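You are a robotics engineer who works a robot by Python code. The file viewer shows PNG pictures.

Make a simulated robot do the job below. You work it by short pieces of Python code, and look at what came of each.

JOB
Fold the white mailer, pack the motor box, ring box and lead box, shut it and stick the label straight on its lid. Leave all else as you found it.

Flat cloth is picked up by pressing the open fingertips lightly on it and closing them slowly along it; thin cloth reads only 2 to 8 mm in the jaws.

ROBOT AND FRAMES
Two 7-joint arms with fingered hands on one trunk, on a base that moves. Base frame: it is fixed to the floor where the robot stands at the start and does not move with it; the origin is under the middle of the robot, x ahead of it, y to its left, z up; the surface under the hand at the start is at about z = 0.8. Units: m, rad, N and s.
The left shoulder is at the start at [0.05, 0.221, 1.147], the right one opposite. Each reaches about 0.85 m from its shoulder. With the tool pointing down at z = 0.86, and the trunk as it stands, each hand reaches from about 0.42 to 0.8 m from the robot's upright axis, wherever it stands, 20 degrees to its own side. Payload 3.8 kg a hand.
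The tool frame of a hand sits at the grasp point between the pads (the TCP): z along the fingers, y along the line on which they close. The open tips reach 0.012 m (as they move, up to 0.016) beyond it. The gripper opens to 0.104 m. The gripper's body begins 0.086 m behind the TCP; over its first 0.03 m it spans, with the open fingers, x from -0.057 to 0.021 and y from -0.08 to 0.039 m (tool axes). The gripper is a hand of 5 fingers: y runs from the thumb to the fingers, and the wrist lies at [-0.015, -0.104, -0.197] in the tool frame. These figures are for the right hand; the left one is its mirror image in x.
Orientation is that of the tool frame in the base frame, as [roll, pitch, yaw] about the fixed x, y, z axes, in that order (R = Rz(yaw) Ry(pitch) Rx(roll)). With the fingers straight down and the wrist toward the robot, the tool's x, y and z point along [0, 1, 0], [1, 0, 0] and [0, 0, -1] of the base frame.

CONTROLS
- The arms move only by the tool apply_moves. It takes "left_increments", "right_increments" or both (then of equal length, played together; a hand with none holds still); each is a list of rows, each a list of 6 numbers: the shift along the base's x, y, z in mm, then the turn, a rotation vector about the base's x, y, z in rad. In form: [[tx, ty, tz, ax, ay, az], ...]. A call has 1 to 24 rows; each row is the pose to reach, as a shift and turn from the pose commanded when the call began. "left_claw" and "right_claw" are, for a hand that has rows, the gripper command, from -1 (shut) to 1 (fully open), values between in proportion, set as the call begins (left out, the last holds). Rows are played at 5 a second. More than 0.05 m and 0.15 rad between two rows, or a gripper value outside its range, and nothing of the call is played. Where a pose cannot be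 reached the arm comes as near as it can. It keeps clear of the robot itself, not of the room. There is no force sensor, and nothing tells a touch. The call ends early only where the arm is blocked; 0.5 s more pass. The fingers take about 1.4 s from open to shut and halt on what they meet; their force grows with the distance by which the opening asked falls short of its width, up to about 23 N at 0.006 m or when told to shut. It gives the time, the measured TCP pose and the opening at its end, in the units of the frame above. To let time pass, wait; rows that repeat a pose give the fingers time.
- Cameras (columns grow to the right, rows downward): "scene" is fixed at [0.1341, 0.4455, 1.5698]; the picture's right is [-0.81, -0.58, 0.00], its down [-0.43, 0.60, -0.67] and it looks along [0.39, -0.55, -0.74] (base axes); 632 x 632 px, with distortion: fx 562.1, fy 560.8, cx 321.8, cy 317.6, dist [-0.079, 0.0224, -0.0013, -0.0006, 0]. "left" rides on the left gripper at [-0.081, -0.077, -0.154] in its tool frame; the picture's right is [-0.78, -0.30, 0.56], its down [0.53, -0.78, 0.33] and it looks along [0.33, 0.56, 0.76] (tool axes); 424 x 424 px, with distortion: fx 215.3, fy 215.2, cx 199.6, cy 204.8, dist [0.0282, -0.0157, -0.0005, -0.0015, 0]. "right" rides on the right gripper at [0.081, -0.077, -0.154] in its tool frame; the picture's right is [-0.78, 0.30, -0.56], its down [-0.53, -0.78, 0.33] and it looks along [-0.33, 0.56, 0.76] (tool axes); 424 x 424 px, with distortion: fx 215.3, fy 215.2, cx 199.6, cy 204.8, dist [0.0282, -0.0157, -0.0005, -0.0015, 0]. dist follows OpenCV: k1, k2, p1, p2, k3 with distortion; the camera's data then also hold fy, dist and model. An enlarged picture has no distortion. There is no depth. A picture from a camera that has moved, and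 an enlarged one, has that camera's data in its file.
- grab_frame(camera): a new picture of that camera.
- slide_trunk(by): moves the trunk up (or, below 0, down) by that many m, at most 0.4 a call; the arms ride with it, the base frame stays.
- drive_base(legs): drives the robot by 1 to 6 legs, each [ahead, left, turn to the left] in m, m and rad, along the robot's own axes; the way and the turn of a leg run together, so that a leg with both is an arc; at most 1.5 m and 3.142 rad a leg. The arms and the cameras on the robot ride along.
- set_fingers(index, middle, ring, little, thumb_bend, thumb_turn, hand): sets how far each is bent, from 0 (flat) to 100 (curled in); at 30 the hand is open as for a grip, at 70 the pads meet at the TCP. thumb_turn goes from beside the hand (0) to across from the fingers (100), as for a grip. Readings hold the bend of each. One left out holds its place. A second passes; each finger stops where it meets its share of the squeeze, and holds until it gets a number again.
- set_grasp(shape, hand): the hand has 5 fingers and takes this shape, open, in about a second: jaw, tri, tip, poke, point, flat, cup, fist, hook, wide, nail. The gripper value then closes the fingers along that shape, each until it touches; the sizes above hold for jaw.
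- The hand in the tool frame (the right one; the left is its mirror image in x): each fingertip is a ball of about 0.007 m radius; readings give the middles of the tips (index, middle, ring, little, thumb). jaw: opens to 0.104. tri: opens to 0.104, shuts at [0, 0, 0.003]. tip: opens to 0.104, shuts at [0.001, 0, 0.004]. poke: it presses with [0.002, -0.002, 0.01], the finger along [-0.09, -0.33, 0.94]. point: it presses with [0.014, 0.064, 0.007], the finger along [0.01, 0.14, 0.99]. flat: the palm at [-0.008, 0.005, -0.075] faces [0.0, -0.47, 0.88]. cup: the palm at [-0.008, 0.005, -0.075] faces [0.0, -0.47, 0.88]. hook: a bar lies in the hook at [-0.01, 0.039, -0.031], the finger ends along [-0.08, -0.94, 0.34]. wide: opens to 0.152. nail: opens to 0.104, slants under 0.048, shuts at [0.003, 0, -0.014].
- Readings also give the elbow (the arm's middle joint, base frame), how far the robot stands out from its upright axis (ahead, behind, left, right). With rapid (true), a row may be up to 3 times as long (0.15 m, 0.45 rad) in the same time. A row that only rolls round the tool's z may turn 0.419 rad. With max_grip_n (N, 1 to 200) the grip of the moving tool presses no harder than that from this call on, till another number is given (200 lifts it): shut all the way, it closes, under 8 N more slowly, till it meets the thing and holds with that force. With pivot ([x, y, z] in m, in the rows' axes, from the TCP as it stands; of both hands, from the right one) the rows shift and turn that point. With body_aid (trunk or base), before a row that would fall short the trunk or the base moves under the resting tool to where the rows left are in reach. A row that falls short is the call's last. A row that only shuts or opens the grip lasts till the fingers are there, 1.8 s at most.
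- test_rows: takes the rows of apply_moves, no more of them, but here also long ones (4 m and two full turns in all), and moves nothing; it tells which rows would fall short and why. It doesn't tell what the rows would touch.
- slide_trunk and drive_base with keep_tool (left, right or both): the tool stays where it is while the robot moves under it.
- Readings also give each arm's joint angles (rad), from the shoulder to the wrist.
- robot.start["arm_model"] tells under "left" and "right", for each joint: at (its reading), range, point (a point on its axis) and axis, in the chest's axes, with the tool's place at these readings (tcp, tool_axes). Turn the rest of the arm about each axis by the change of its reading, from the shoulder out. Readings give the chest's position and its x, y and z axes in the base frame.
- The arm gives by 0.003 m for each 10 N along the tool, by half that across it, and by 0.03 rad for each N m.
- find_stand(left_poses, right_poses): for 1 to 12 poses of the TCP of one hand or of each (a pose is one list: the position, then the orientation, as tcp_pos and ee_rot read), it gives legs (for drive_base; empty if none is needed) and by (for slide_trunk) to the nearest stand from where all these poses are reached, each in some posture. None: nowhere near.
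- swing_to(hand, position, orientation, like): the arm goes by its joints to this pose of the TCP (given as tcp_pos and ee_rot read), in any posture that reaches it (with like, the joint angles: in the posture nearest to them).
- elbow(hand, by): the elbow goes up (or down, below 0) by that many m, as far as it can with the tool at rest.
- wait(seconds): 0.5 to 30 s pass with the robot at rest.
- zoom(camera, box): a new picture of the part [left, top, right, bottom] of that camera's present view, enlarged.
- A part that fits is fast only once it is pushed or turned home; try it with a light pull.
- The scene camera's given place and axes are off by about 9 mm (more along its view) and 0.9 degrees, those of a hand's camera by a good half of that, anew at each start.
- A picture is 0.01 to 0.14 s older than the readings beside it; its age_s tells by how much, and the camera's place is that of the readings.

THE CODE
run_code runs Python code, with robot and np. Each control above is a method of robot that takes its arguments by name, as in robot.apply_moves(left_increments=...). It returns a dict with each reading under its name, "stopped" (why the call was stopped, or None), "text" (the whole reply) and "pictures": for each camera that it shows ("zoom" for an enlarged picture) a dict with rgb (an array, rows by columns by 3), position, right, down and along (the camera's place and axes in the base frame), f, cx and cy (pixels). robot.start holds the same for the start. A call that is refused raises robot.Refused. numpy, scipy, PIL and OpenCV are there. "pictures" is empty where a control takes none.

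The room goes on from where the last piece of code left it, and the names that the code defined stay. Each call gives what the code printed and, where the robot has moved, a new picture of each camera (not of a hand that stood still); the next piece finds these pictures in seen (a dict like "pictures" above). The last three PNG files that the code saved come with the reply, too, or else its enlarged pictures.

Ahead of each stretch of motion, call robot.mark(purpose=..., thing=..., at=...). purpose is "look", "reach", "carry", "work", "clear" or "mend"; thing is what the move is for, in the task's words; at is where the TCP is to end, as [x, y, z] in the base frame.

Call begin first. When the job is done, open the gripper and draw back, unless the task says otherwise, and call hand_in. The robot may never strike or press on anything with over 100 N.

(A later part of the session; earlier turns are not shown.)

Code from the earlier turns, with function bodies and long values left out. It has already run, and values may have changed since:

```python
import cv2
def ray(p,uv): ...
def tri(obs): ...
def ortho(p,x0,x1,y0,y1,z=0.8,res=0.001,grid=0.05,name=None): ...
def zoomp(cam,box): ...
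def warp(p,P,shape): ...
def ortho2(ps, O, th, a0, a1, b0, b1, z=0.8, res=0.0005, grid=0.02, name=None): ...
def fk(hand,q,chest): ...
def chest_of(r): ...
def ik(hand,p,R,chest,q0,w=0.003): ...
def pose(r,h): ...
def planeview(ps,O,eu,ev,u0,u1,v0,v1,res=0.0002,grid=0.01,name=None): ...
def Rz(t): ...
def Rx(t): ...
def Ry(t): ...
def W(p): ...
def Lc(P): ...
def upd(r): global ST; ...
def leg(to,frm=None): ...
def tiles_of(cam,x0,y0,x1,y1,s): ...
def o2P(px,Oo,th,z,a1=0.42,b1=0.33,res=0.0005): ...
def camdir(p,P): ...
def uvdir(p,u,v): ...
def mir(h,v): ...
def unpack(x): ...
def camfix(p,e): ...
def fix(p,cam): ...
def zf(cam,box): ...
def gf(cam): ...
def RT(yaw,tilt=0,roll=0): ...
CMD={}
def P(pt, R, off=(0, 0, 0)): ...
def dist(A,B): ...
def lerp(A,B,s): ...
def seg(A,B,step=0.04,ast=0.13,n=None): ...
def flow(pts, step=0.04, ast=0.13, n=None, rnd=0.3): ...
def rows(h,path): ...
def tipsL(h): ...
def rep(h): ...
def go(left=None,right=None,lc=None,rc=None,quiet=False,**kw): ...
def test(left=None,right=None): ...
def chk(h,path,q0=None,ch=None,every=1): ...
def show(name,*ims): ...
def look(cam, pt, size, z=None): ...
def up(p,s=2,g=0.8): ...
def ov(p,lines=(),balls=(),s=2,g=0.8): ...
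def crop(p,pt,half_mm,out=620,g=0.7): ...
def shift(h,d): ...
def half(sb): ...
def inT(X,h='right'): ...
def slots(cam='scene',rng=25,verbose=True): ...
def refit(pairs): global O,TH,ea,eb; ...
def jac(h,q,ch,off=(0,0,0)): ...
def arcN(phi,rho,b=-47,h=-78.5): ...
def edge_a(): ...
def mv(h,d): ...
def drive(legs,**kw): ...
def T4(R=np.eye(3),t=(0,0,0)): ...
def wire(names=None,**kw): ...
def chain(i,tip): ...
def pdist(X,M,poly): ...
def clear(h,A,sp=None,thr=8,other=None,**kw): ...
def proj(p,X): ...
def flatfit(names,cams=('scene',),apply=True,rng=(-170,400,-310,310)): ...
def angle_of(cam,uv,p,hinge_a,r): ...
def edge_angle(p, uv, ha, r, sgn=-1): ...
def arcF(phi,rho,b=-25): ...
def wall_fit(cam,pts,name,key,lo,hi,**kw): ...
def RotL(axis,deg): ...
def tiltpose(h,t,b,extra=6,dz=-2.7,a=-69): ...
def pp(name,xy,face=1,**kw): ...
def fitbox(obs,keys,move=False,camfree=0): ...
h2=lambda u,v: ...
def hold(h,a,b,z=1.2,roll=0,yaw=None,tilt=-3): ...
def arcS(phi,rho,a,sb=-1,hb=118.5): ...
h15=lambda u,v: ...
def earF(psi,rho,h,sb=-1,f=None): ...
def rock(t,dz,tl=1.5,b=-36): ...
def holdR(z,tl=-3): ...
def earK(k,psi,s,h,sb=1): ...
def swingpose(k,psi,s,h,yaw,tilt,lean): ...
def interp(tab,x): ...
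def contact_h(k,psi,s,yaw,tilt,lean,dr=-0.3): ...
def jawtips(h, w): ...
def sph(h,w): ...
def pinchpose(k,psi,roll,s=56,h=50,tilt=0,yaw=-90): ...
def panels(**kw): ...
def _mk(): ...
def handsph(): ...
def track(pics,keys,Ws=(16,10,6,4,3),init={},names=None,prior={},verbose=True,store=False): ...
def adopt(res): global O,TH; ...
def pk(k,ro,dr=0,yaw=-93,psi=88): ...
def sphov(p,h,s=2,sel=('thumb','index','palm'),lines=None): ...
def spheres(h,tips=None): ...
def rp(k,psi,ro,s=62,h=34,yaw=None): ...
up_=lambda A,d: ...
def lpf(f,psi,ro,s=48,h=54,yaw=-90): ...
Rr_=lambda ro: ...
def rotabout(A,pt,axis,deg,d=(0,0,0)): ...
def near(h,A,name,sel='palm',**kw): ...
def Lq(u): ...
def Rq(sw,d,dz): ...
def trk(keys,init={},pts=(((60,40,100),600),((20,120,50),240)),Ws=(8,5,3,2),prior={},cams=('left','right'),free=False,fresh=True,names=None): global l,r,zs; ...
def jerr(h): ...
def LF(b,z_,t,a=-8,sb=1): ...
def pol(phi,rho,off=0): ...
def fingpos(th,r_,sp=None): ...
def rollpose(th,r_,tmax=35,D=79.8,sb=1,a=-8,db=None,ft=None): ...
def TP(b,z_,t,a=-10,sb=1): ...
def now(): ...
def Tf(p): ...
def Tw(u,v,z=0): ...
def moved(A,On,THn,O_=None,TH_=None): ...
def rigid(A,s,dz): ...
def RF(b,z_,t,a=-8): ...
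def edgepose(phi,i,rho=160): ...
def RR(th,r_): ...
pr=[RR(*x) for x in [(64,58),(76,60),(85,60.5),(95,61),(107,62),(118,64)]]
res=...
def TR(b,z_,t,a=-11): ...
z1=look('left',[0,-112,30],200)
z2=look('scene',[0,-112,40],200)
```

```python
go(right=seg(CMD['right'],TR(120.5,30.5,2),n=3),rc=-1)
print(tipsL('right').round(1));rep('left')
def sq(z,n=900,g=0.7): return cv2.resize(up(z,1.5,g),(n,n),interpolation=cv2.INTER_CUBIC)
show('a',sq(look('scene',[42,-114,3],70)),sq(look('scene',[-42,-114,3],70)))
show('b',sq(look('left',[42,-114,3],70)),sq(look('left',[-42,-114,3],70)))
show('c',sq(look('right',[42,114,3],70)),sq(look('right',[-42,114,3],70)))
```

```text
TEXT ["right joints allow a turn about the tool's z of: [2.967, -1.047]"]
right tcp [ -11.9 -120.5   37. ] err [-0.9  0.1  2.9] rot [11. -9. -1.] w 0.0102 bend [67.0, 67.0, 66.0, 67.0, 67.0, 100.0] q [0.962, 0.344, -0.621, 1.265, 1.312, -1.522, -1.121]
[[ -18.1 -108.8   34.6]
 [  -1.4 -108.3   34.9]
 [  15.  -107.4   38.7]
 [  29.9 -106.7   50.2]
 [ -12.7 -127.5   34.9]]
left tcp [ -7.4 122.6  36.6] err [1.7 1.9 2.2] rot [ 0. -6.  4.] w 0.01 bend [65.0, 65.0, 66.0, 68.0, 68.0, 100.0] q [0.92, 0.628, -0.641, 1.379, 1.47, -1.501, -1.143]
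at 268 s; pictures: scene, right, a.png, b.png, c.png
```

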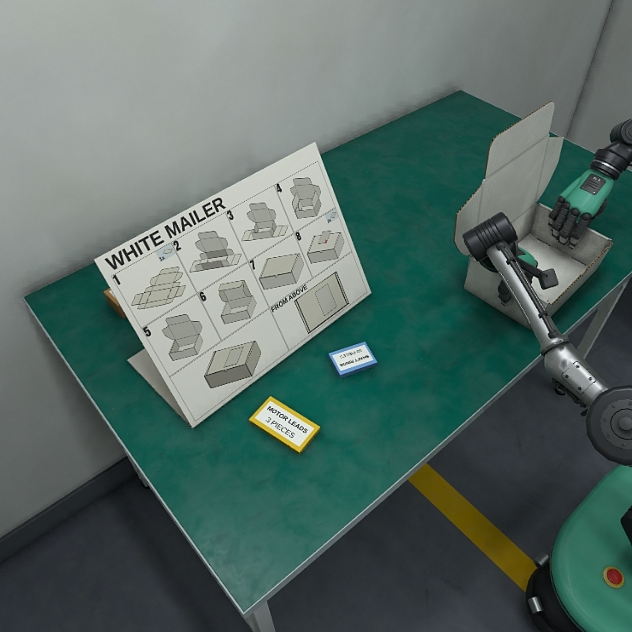

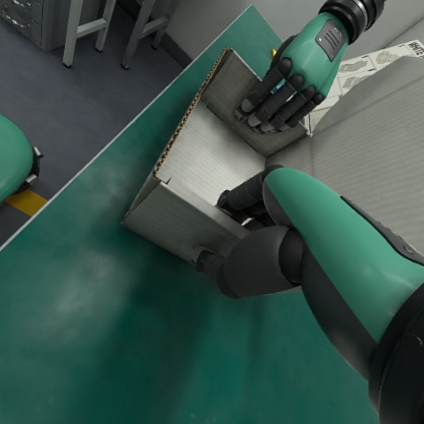

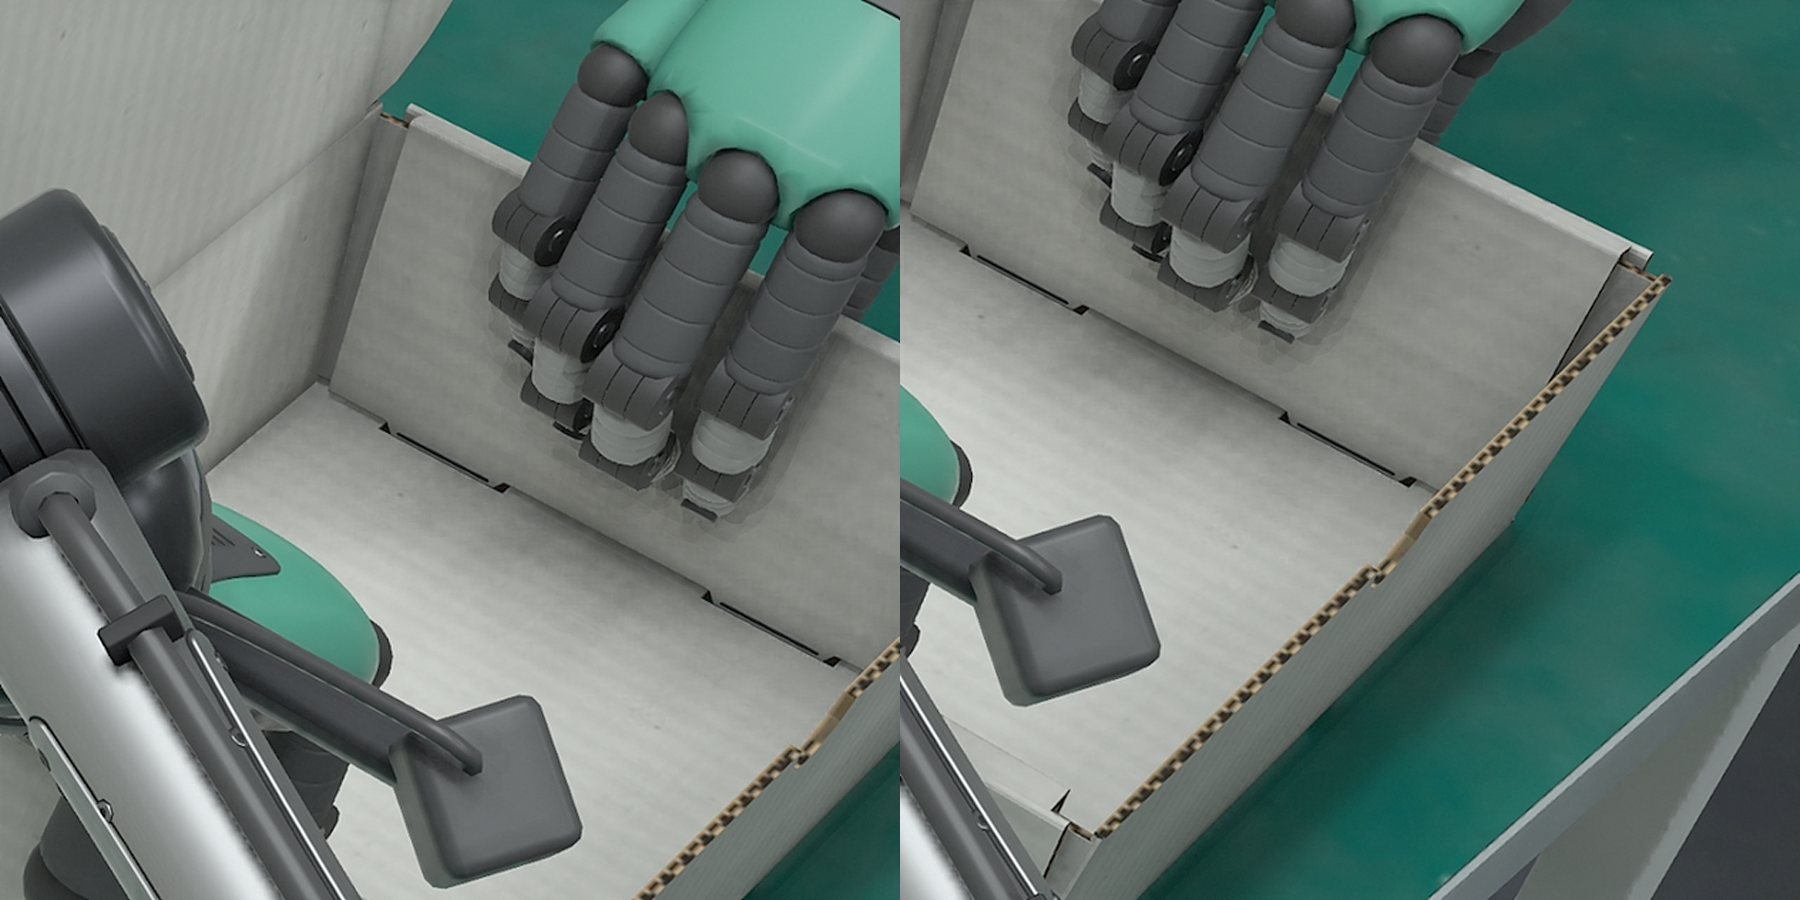

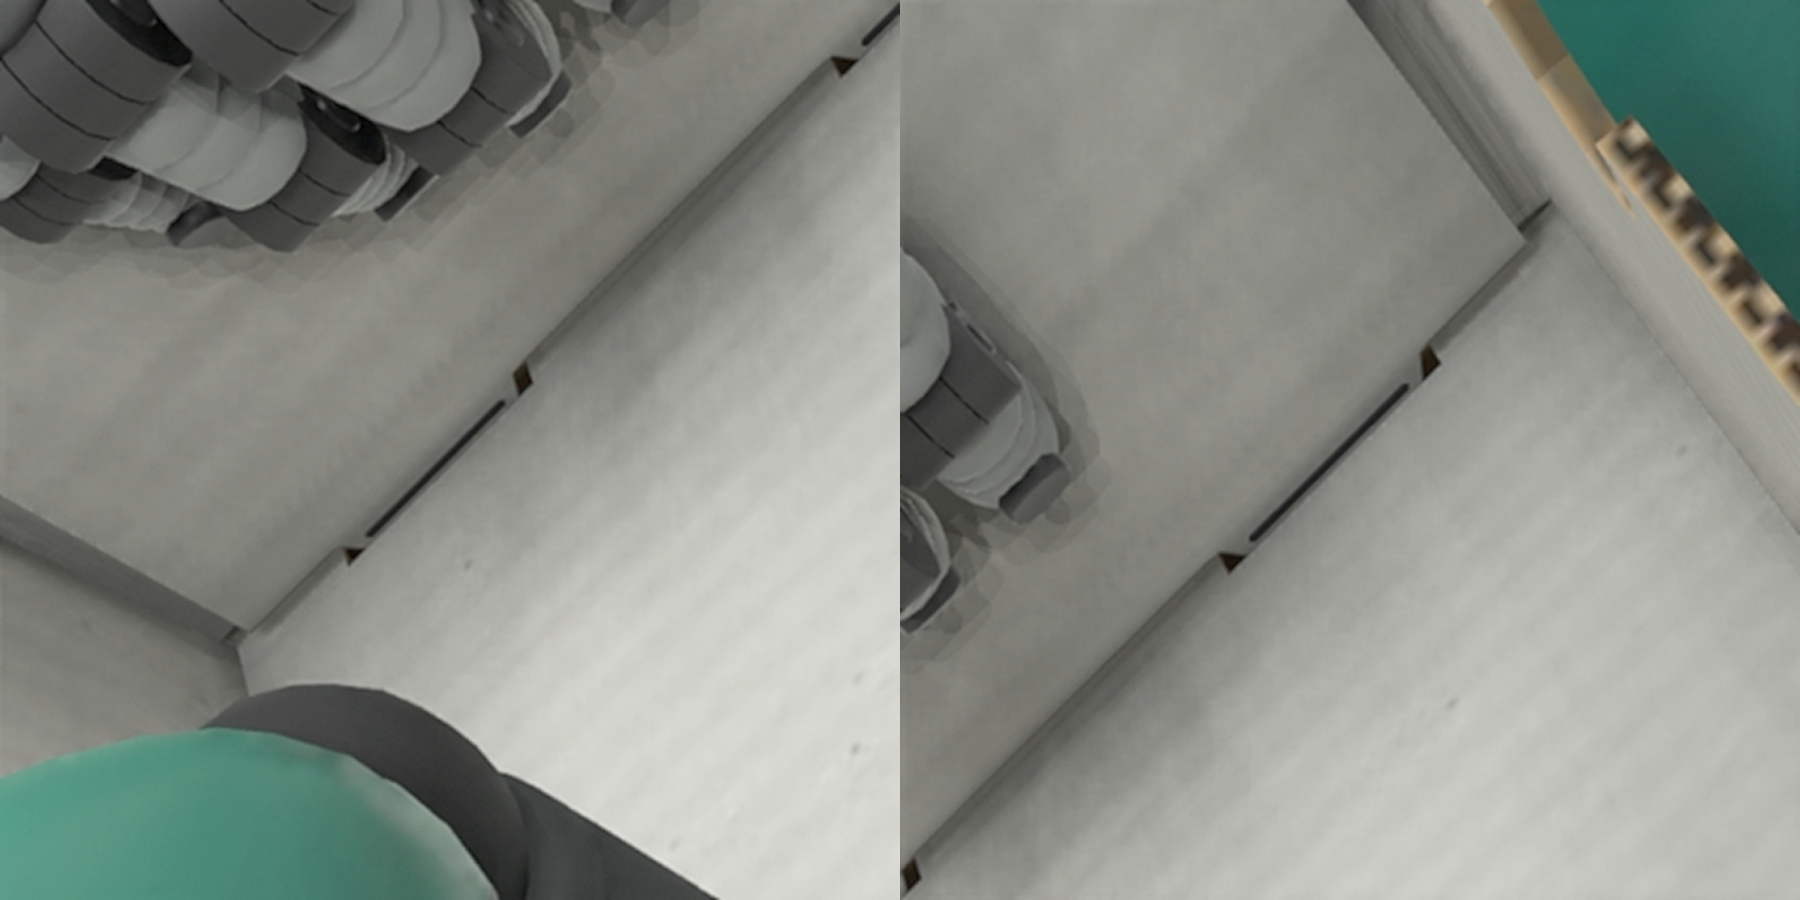

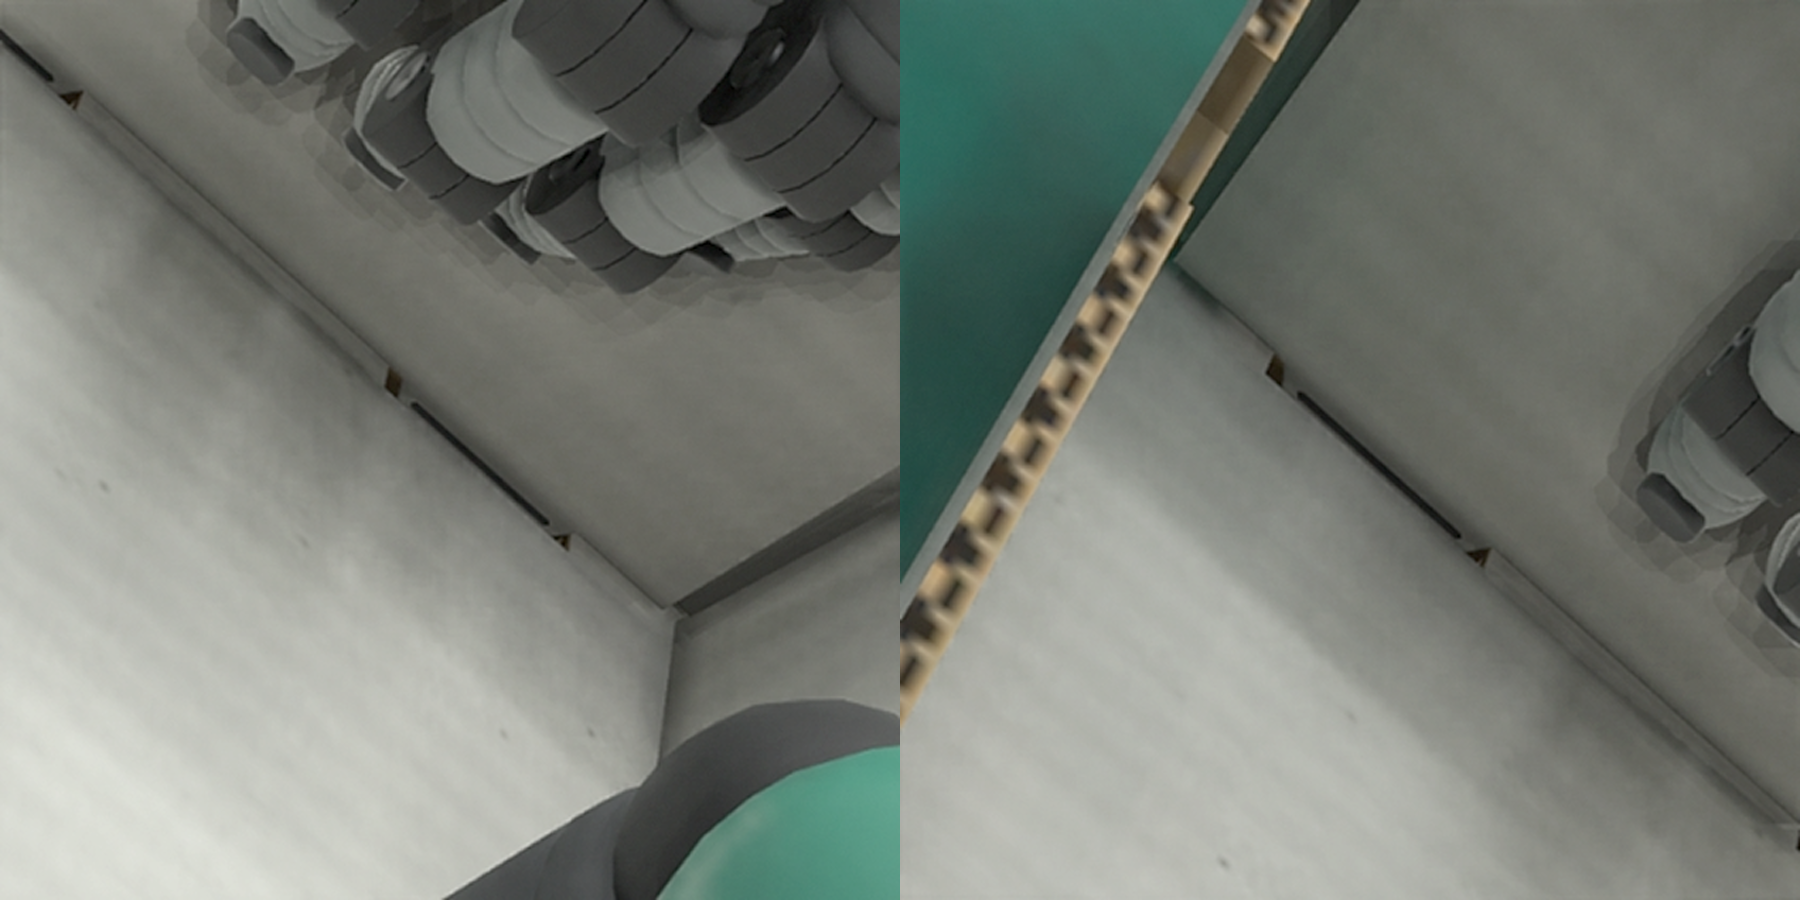

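```python
robot.mark(purpose='clear',thing='white mailer side walls',at=mv('right',[0,0,4])[0].tolist())
go(left=[mv('left',[0,0,1.5]),mv('left',[0,0,2.5]),mv('left',[0,0,3])],right=[mv('right',[0,0,2]),mv('right',[0,0,3]),mv('right',[0,0,3.5])],lc=34/52-1,rc=34/52-1)
print(tipsL('right').round(1));print(tipsL('left').round(1))
show('a',sq(look('scene',[0,-114,30],200)),sq(look('scene',[0,0,60],400)))
show('b',sq(look('left',[42,-114,3],70)),sq(look('left',[-42,-114,3],70)))
show('c',sq(look('right',[42,114,3],70)),sq(look('right',[-42,114,3],70)))
```

```text
TEXT ["left joints allow a turn about the tool's z of: [1.92, -3.142]", "right joints allow a turn about the tool's z of: [2.967, -1.047]"]
left tcp [ -9.3 120.   36.9] err [-0.2 -0.7 -0.5] rot [-1. -5.  4.] w 0.0318 bend [57.0, 57.0, 57.0, 57.0, 58.0, 100.0] q [0.92, 0.63, -0.641, 1.391, 1.47, -1.503, -1.134]
right tcp [ -11.9 -119.9   37.3] err [-0.9  0.7 -0.3] rot [ 5. -3. -4.] w 0.0358 bend [57.0, 58.0, 57.0, 57.0, 56.0, 100.0] q [0.962, 0.342, -0.623, 1.264, 1.309, -1.522, -1.115]
[[ -17.6  -95.6   34.5]
 [  -1.   -97.7   34.5]
 [  14.9  -95.    38.3]
 [  31.4  -94.5   51.7]
 [ -12.6 -144.4   34. ]]
[[-16.2  96.3  33. ]
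 [  0.6  95.9  33.2]
 [ 17.5  94.3  37.1]
 [ 32.1  90.3  49. ]
 [ -7.9 145.3  33.2]]
at 270 s; pictures: scene, right, left, a.png, b.png, c.png
```

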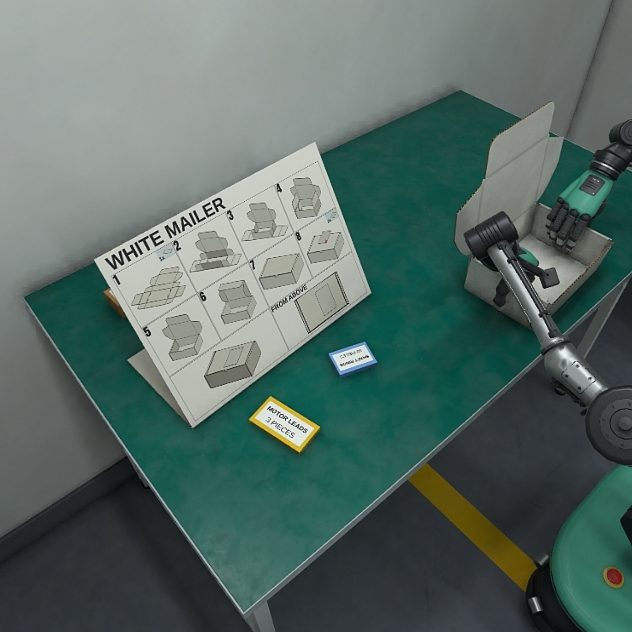

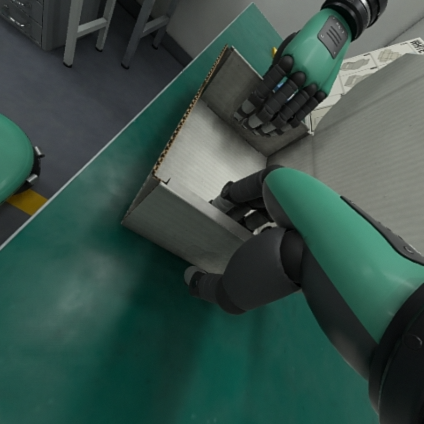

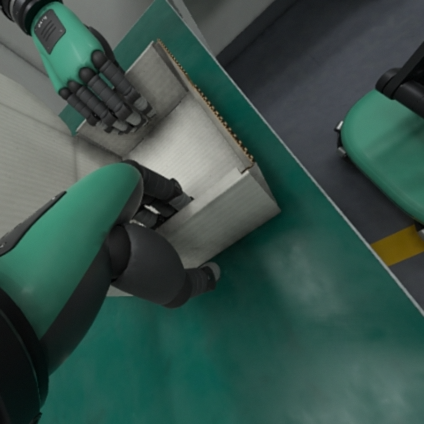

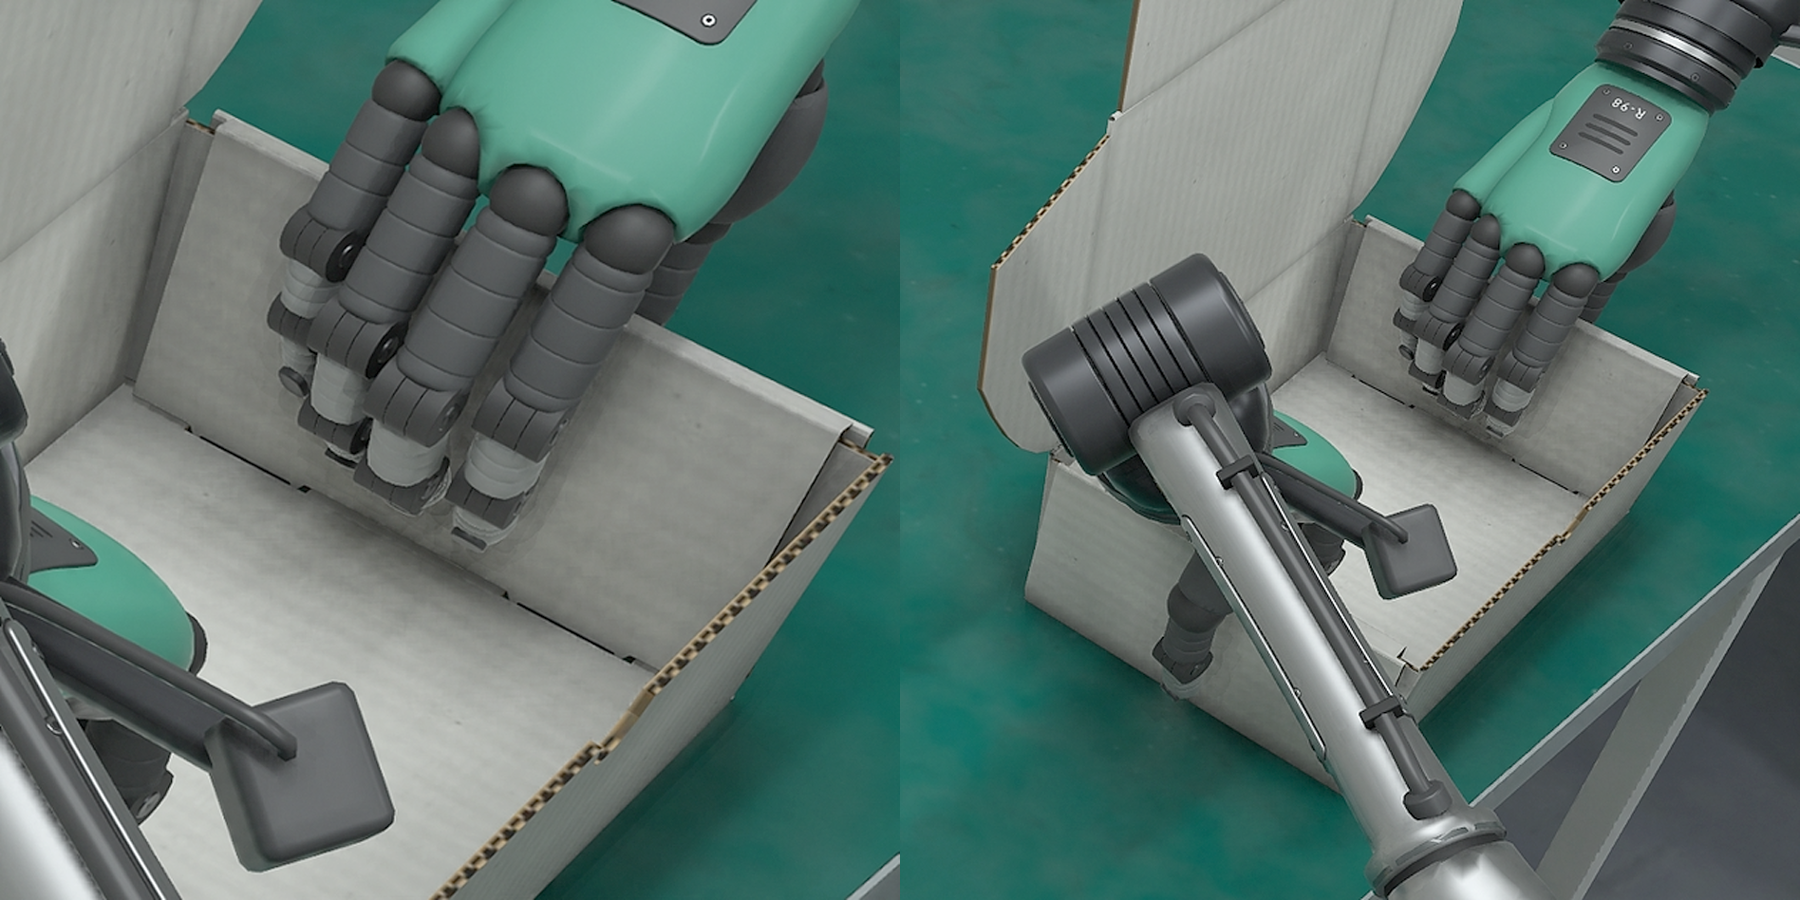

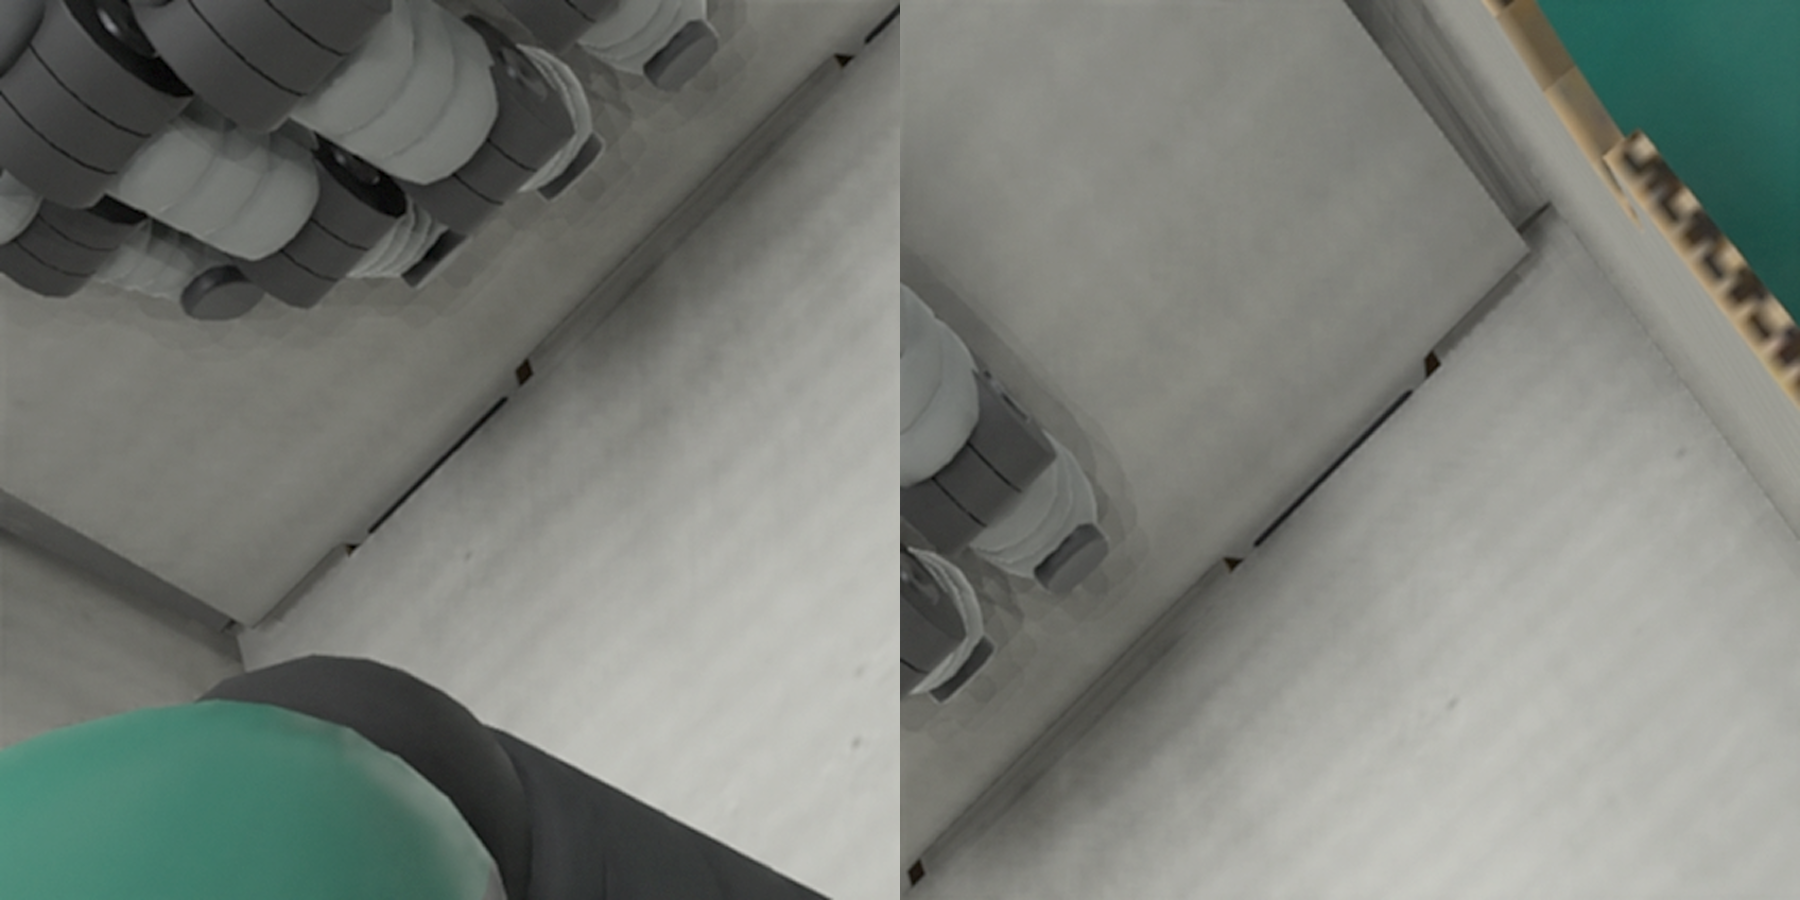

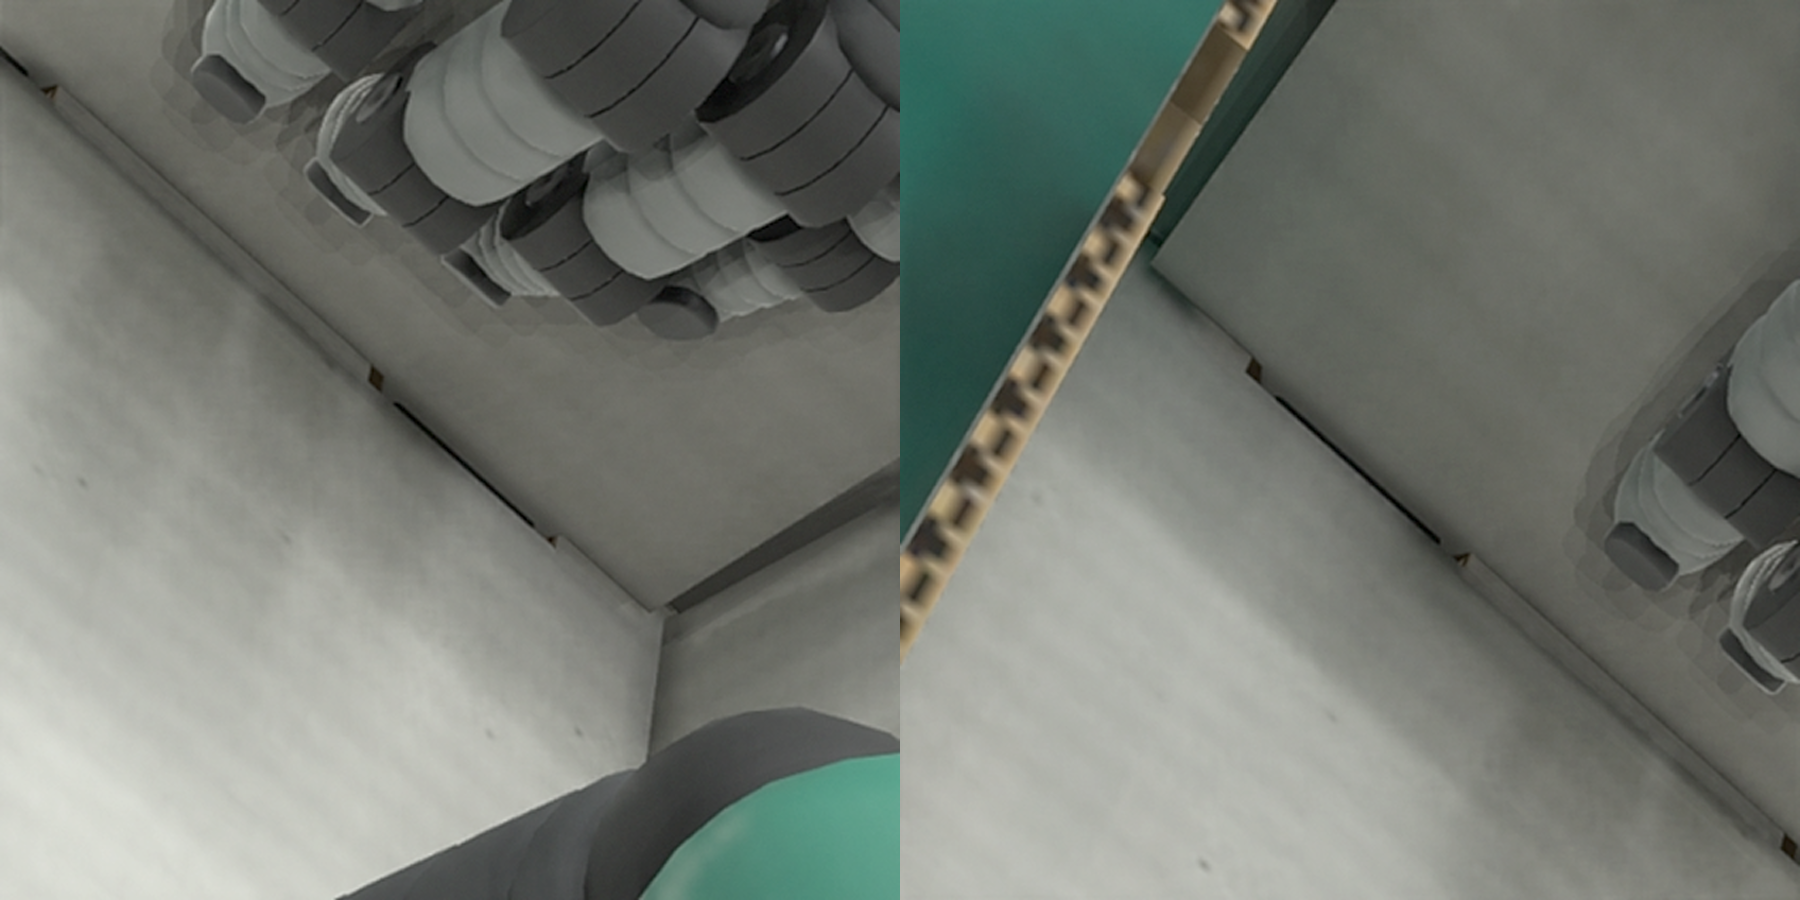

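```python
res=trk(['f','k','sL','sR'],dict(pR=90,iR=90),pts=(((40,0,100),520),((0,-110,70),220)),Ws=(6,4,3,2),prior=dict(sL=1,sR=1))
res.update(pR=90,iR=90);adopt(res)
def topp(sb,b,z_): return P([-8,sb*b,z_],RT(-90*sb,0),[0,24,4.3])
paths={}
for h,sb in(('left',1),('right',-1)):
    paths[h]=[topp(sb,97,62),topp(sb,100,88),topp(sb,111,97),topp(sb,115.5,93),topp(sb,115.5,86),topp(sb,115.5,80)]
    print([round(dist(a,b)[0]*1000) for a,b in zip([CMD[h]]+paths[h],paths[h])],[clear(h,A,thr=2) for A in paths[h][:4]])
```

```text
{'da': 1.7, 'db': -1.2, 'dz': 0.0, 'rx': -0.0, 'ry': -0.0, 'rz': 0.4, 'f': 84.2, 'k': 84.3, 'sL': 89.7, 'sR': 90.2} off [-0.8  2.   2.5 -1.1 -0.1  0.5] n 299 med 0.25 inl 1.00
O [ 0.274 -0.443  0.799] TH -8.51 edge a -124.8
[29, 26, 14, 6, 7, 6] [[], [], [], []]
[29, 26, 14, 6, 7, 6] [[], [], [], []]
at 270 s; pictures: a.png, b.png
```

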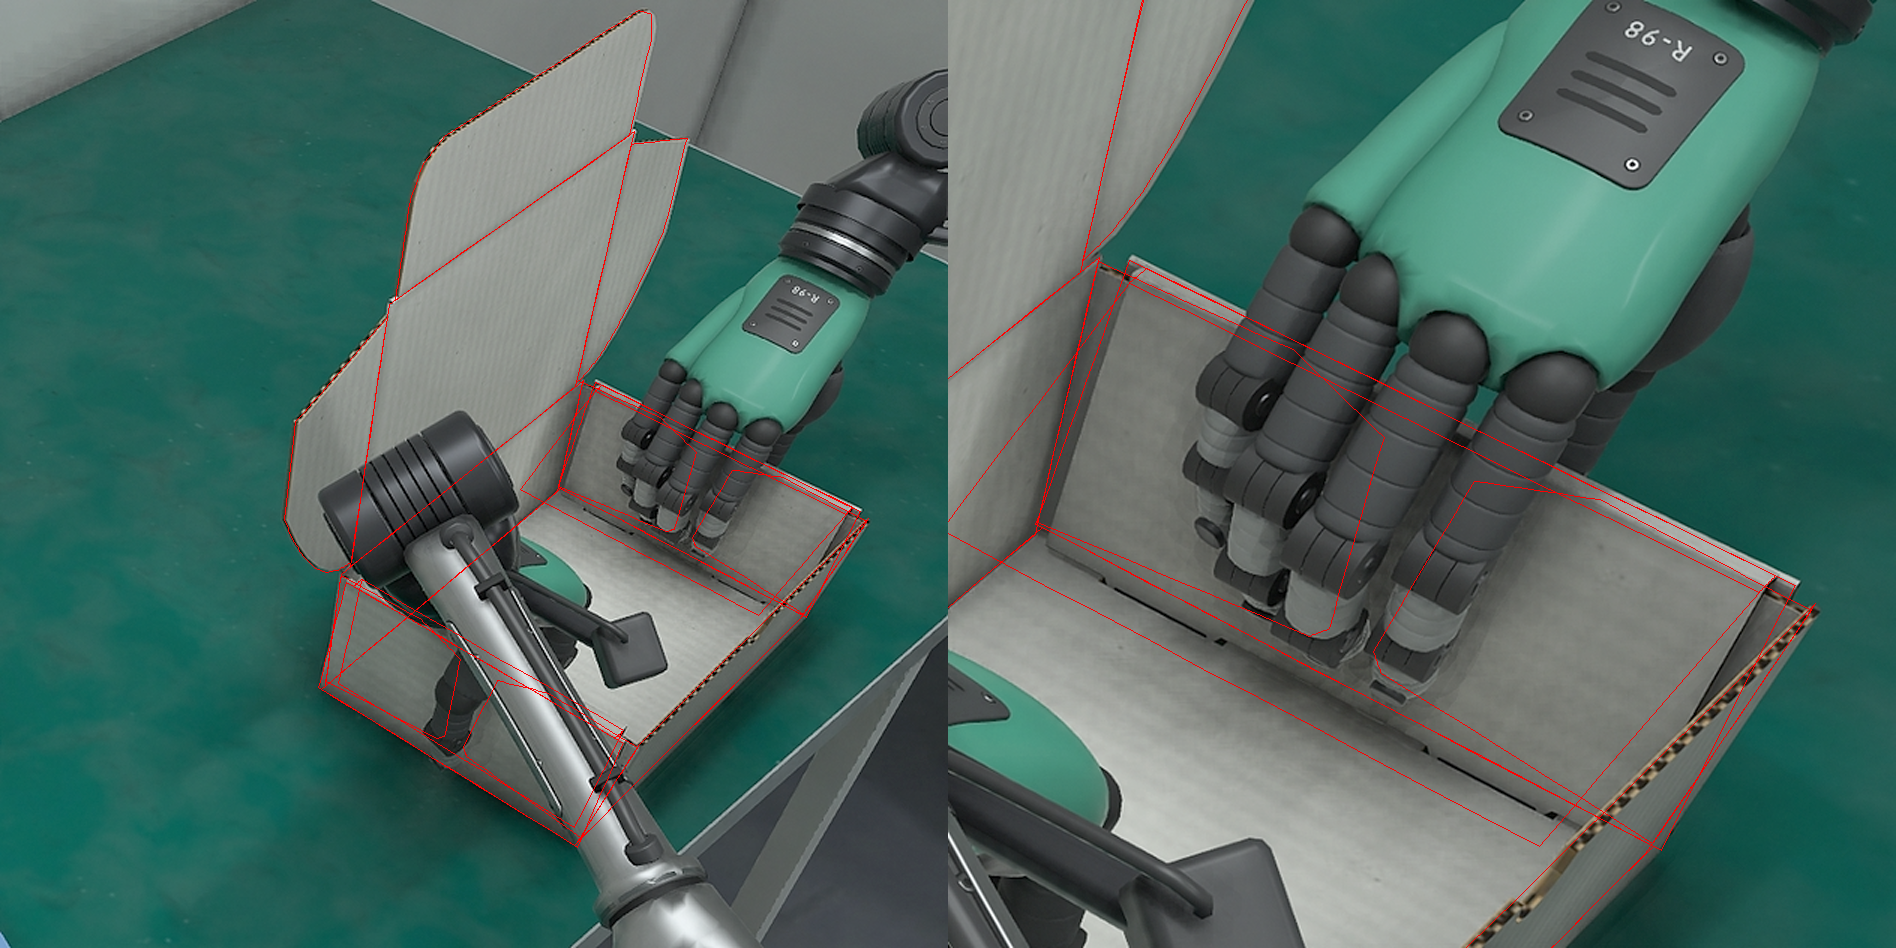

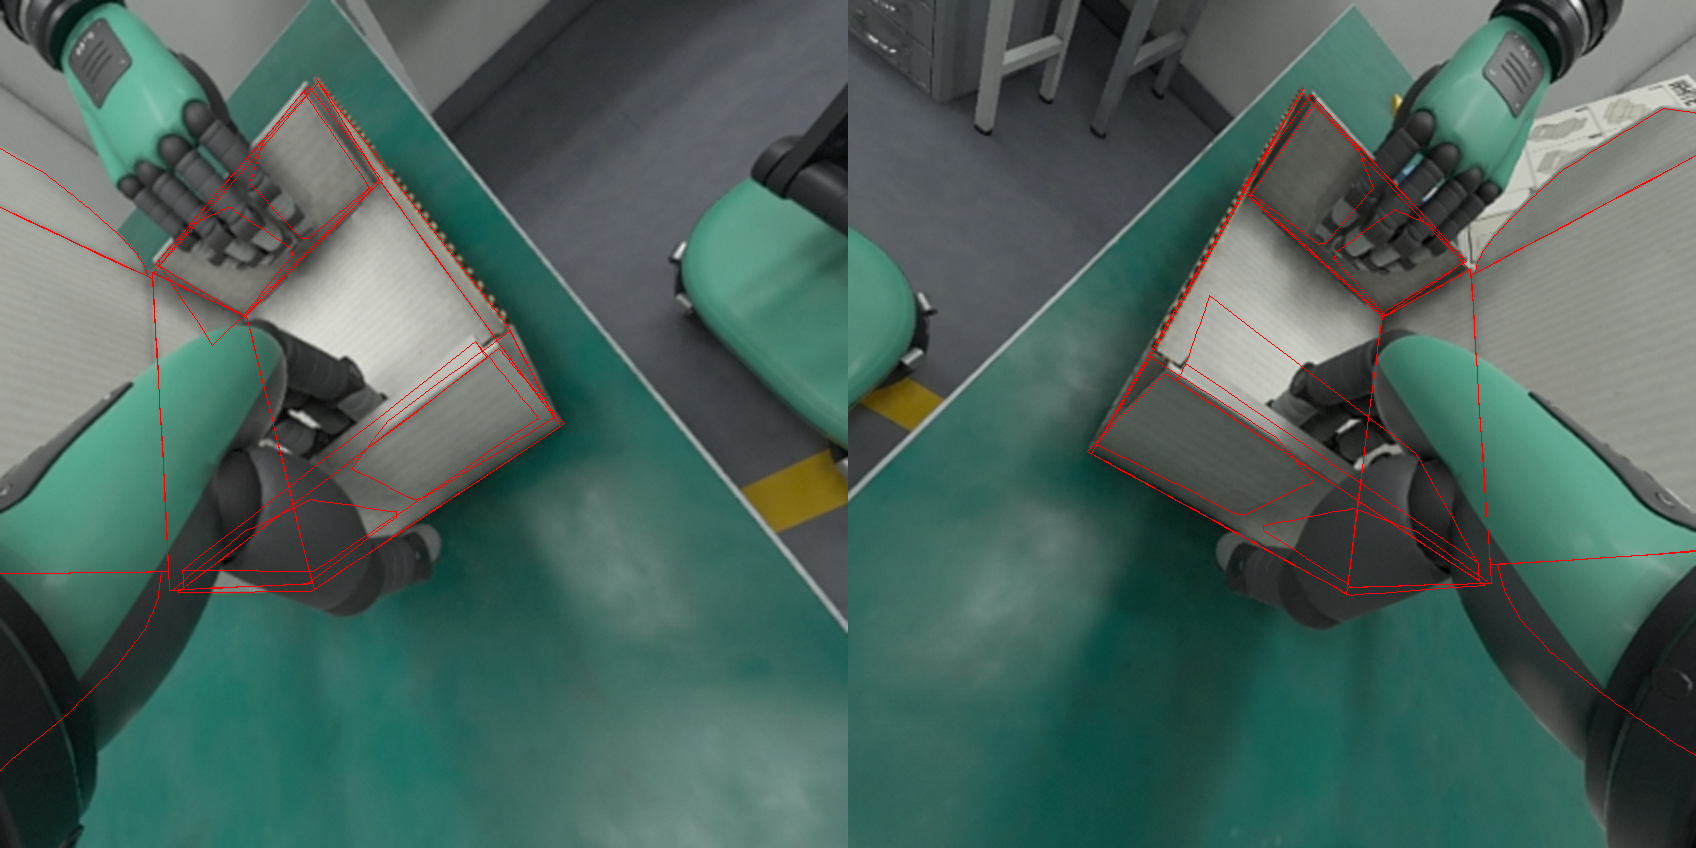

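```python
robot.mark(purpose='work',thing='white mailer: press side wall tops down',at=paths['right'][-1][0].tolist())
go(left=paths['left'],right=paths['right'])
print(tipsL('right').round(1));print(tipsL('left').round(1))
show('a',sq(look('scene',[0,-114,30],200)),sq(look('scene',[0,0,60],400)))
show('b',sq(look('left',[42,-114,3],70)),sq(look('left',[-42,-114,3],70)))
show('c',sq(look('right',[42,114,3],70)),sq(look('right',[-42,114,3],70)))
```

```text
TEXT ["left joints allow a turn about the tool's z of: [2.094, -3.665]", "right joints allow a turn about the tool's z of: [2.443, -1.047]"]
left tcp [ -9.4 138.8  91.7] err [-1.4 -0.7  7.4] rot [-11.  -9.  -1.] w 0.0327 bend [58.0, 58.0, 57.0, 57.0, 58.0, 100.0] q [0.96, 0.681, -0.578, 1.454, 1.508, -1.564, -1.037]
right tcp [ -10.  -136.8   91.7] err [-2.   2.7  7.4] rot [ 19. -12.   2.] w 0.0352 bend [58.0, 59.0, 57.0, 57.0, 55.0, 100.0] q [1.049, 0.363, -0.595, 1.285, 1.335, -1.627, -1.072]
[[ -16.5 -114.9   87.7]
 [   1.3 -114.8   89.1]
 [  16.7 -111.8   92.4]
 [  33.  -110.9  105.9]
 [ -10.5 -161.4   88.9]]
[[-15.4 115.3  88.1]
 [  2.8 116.1  88.6]
 [ 18.8 114.6  92.2]
 [ 33.5 111.4 104.3]
 [ -9.2 164.   87.7]]
at 271 s; pictures: scene, right, left, a.png, b.png, c.png
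```

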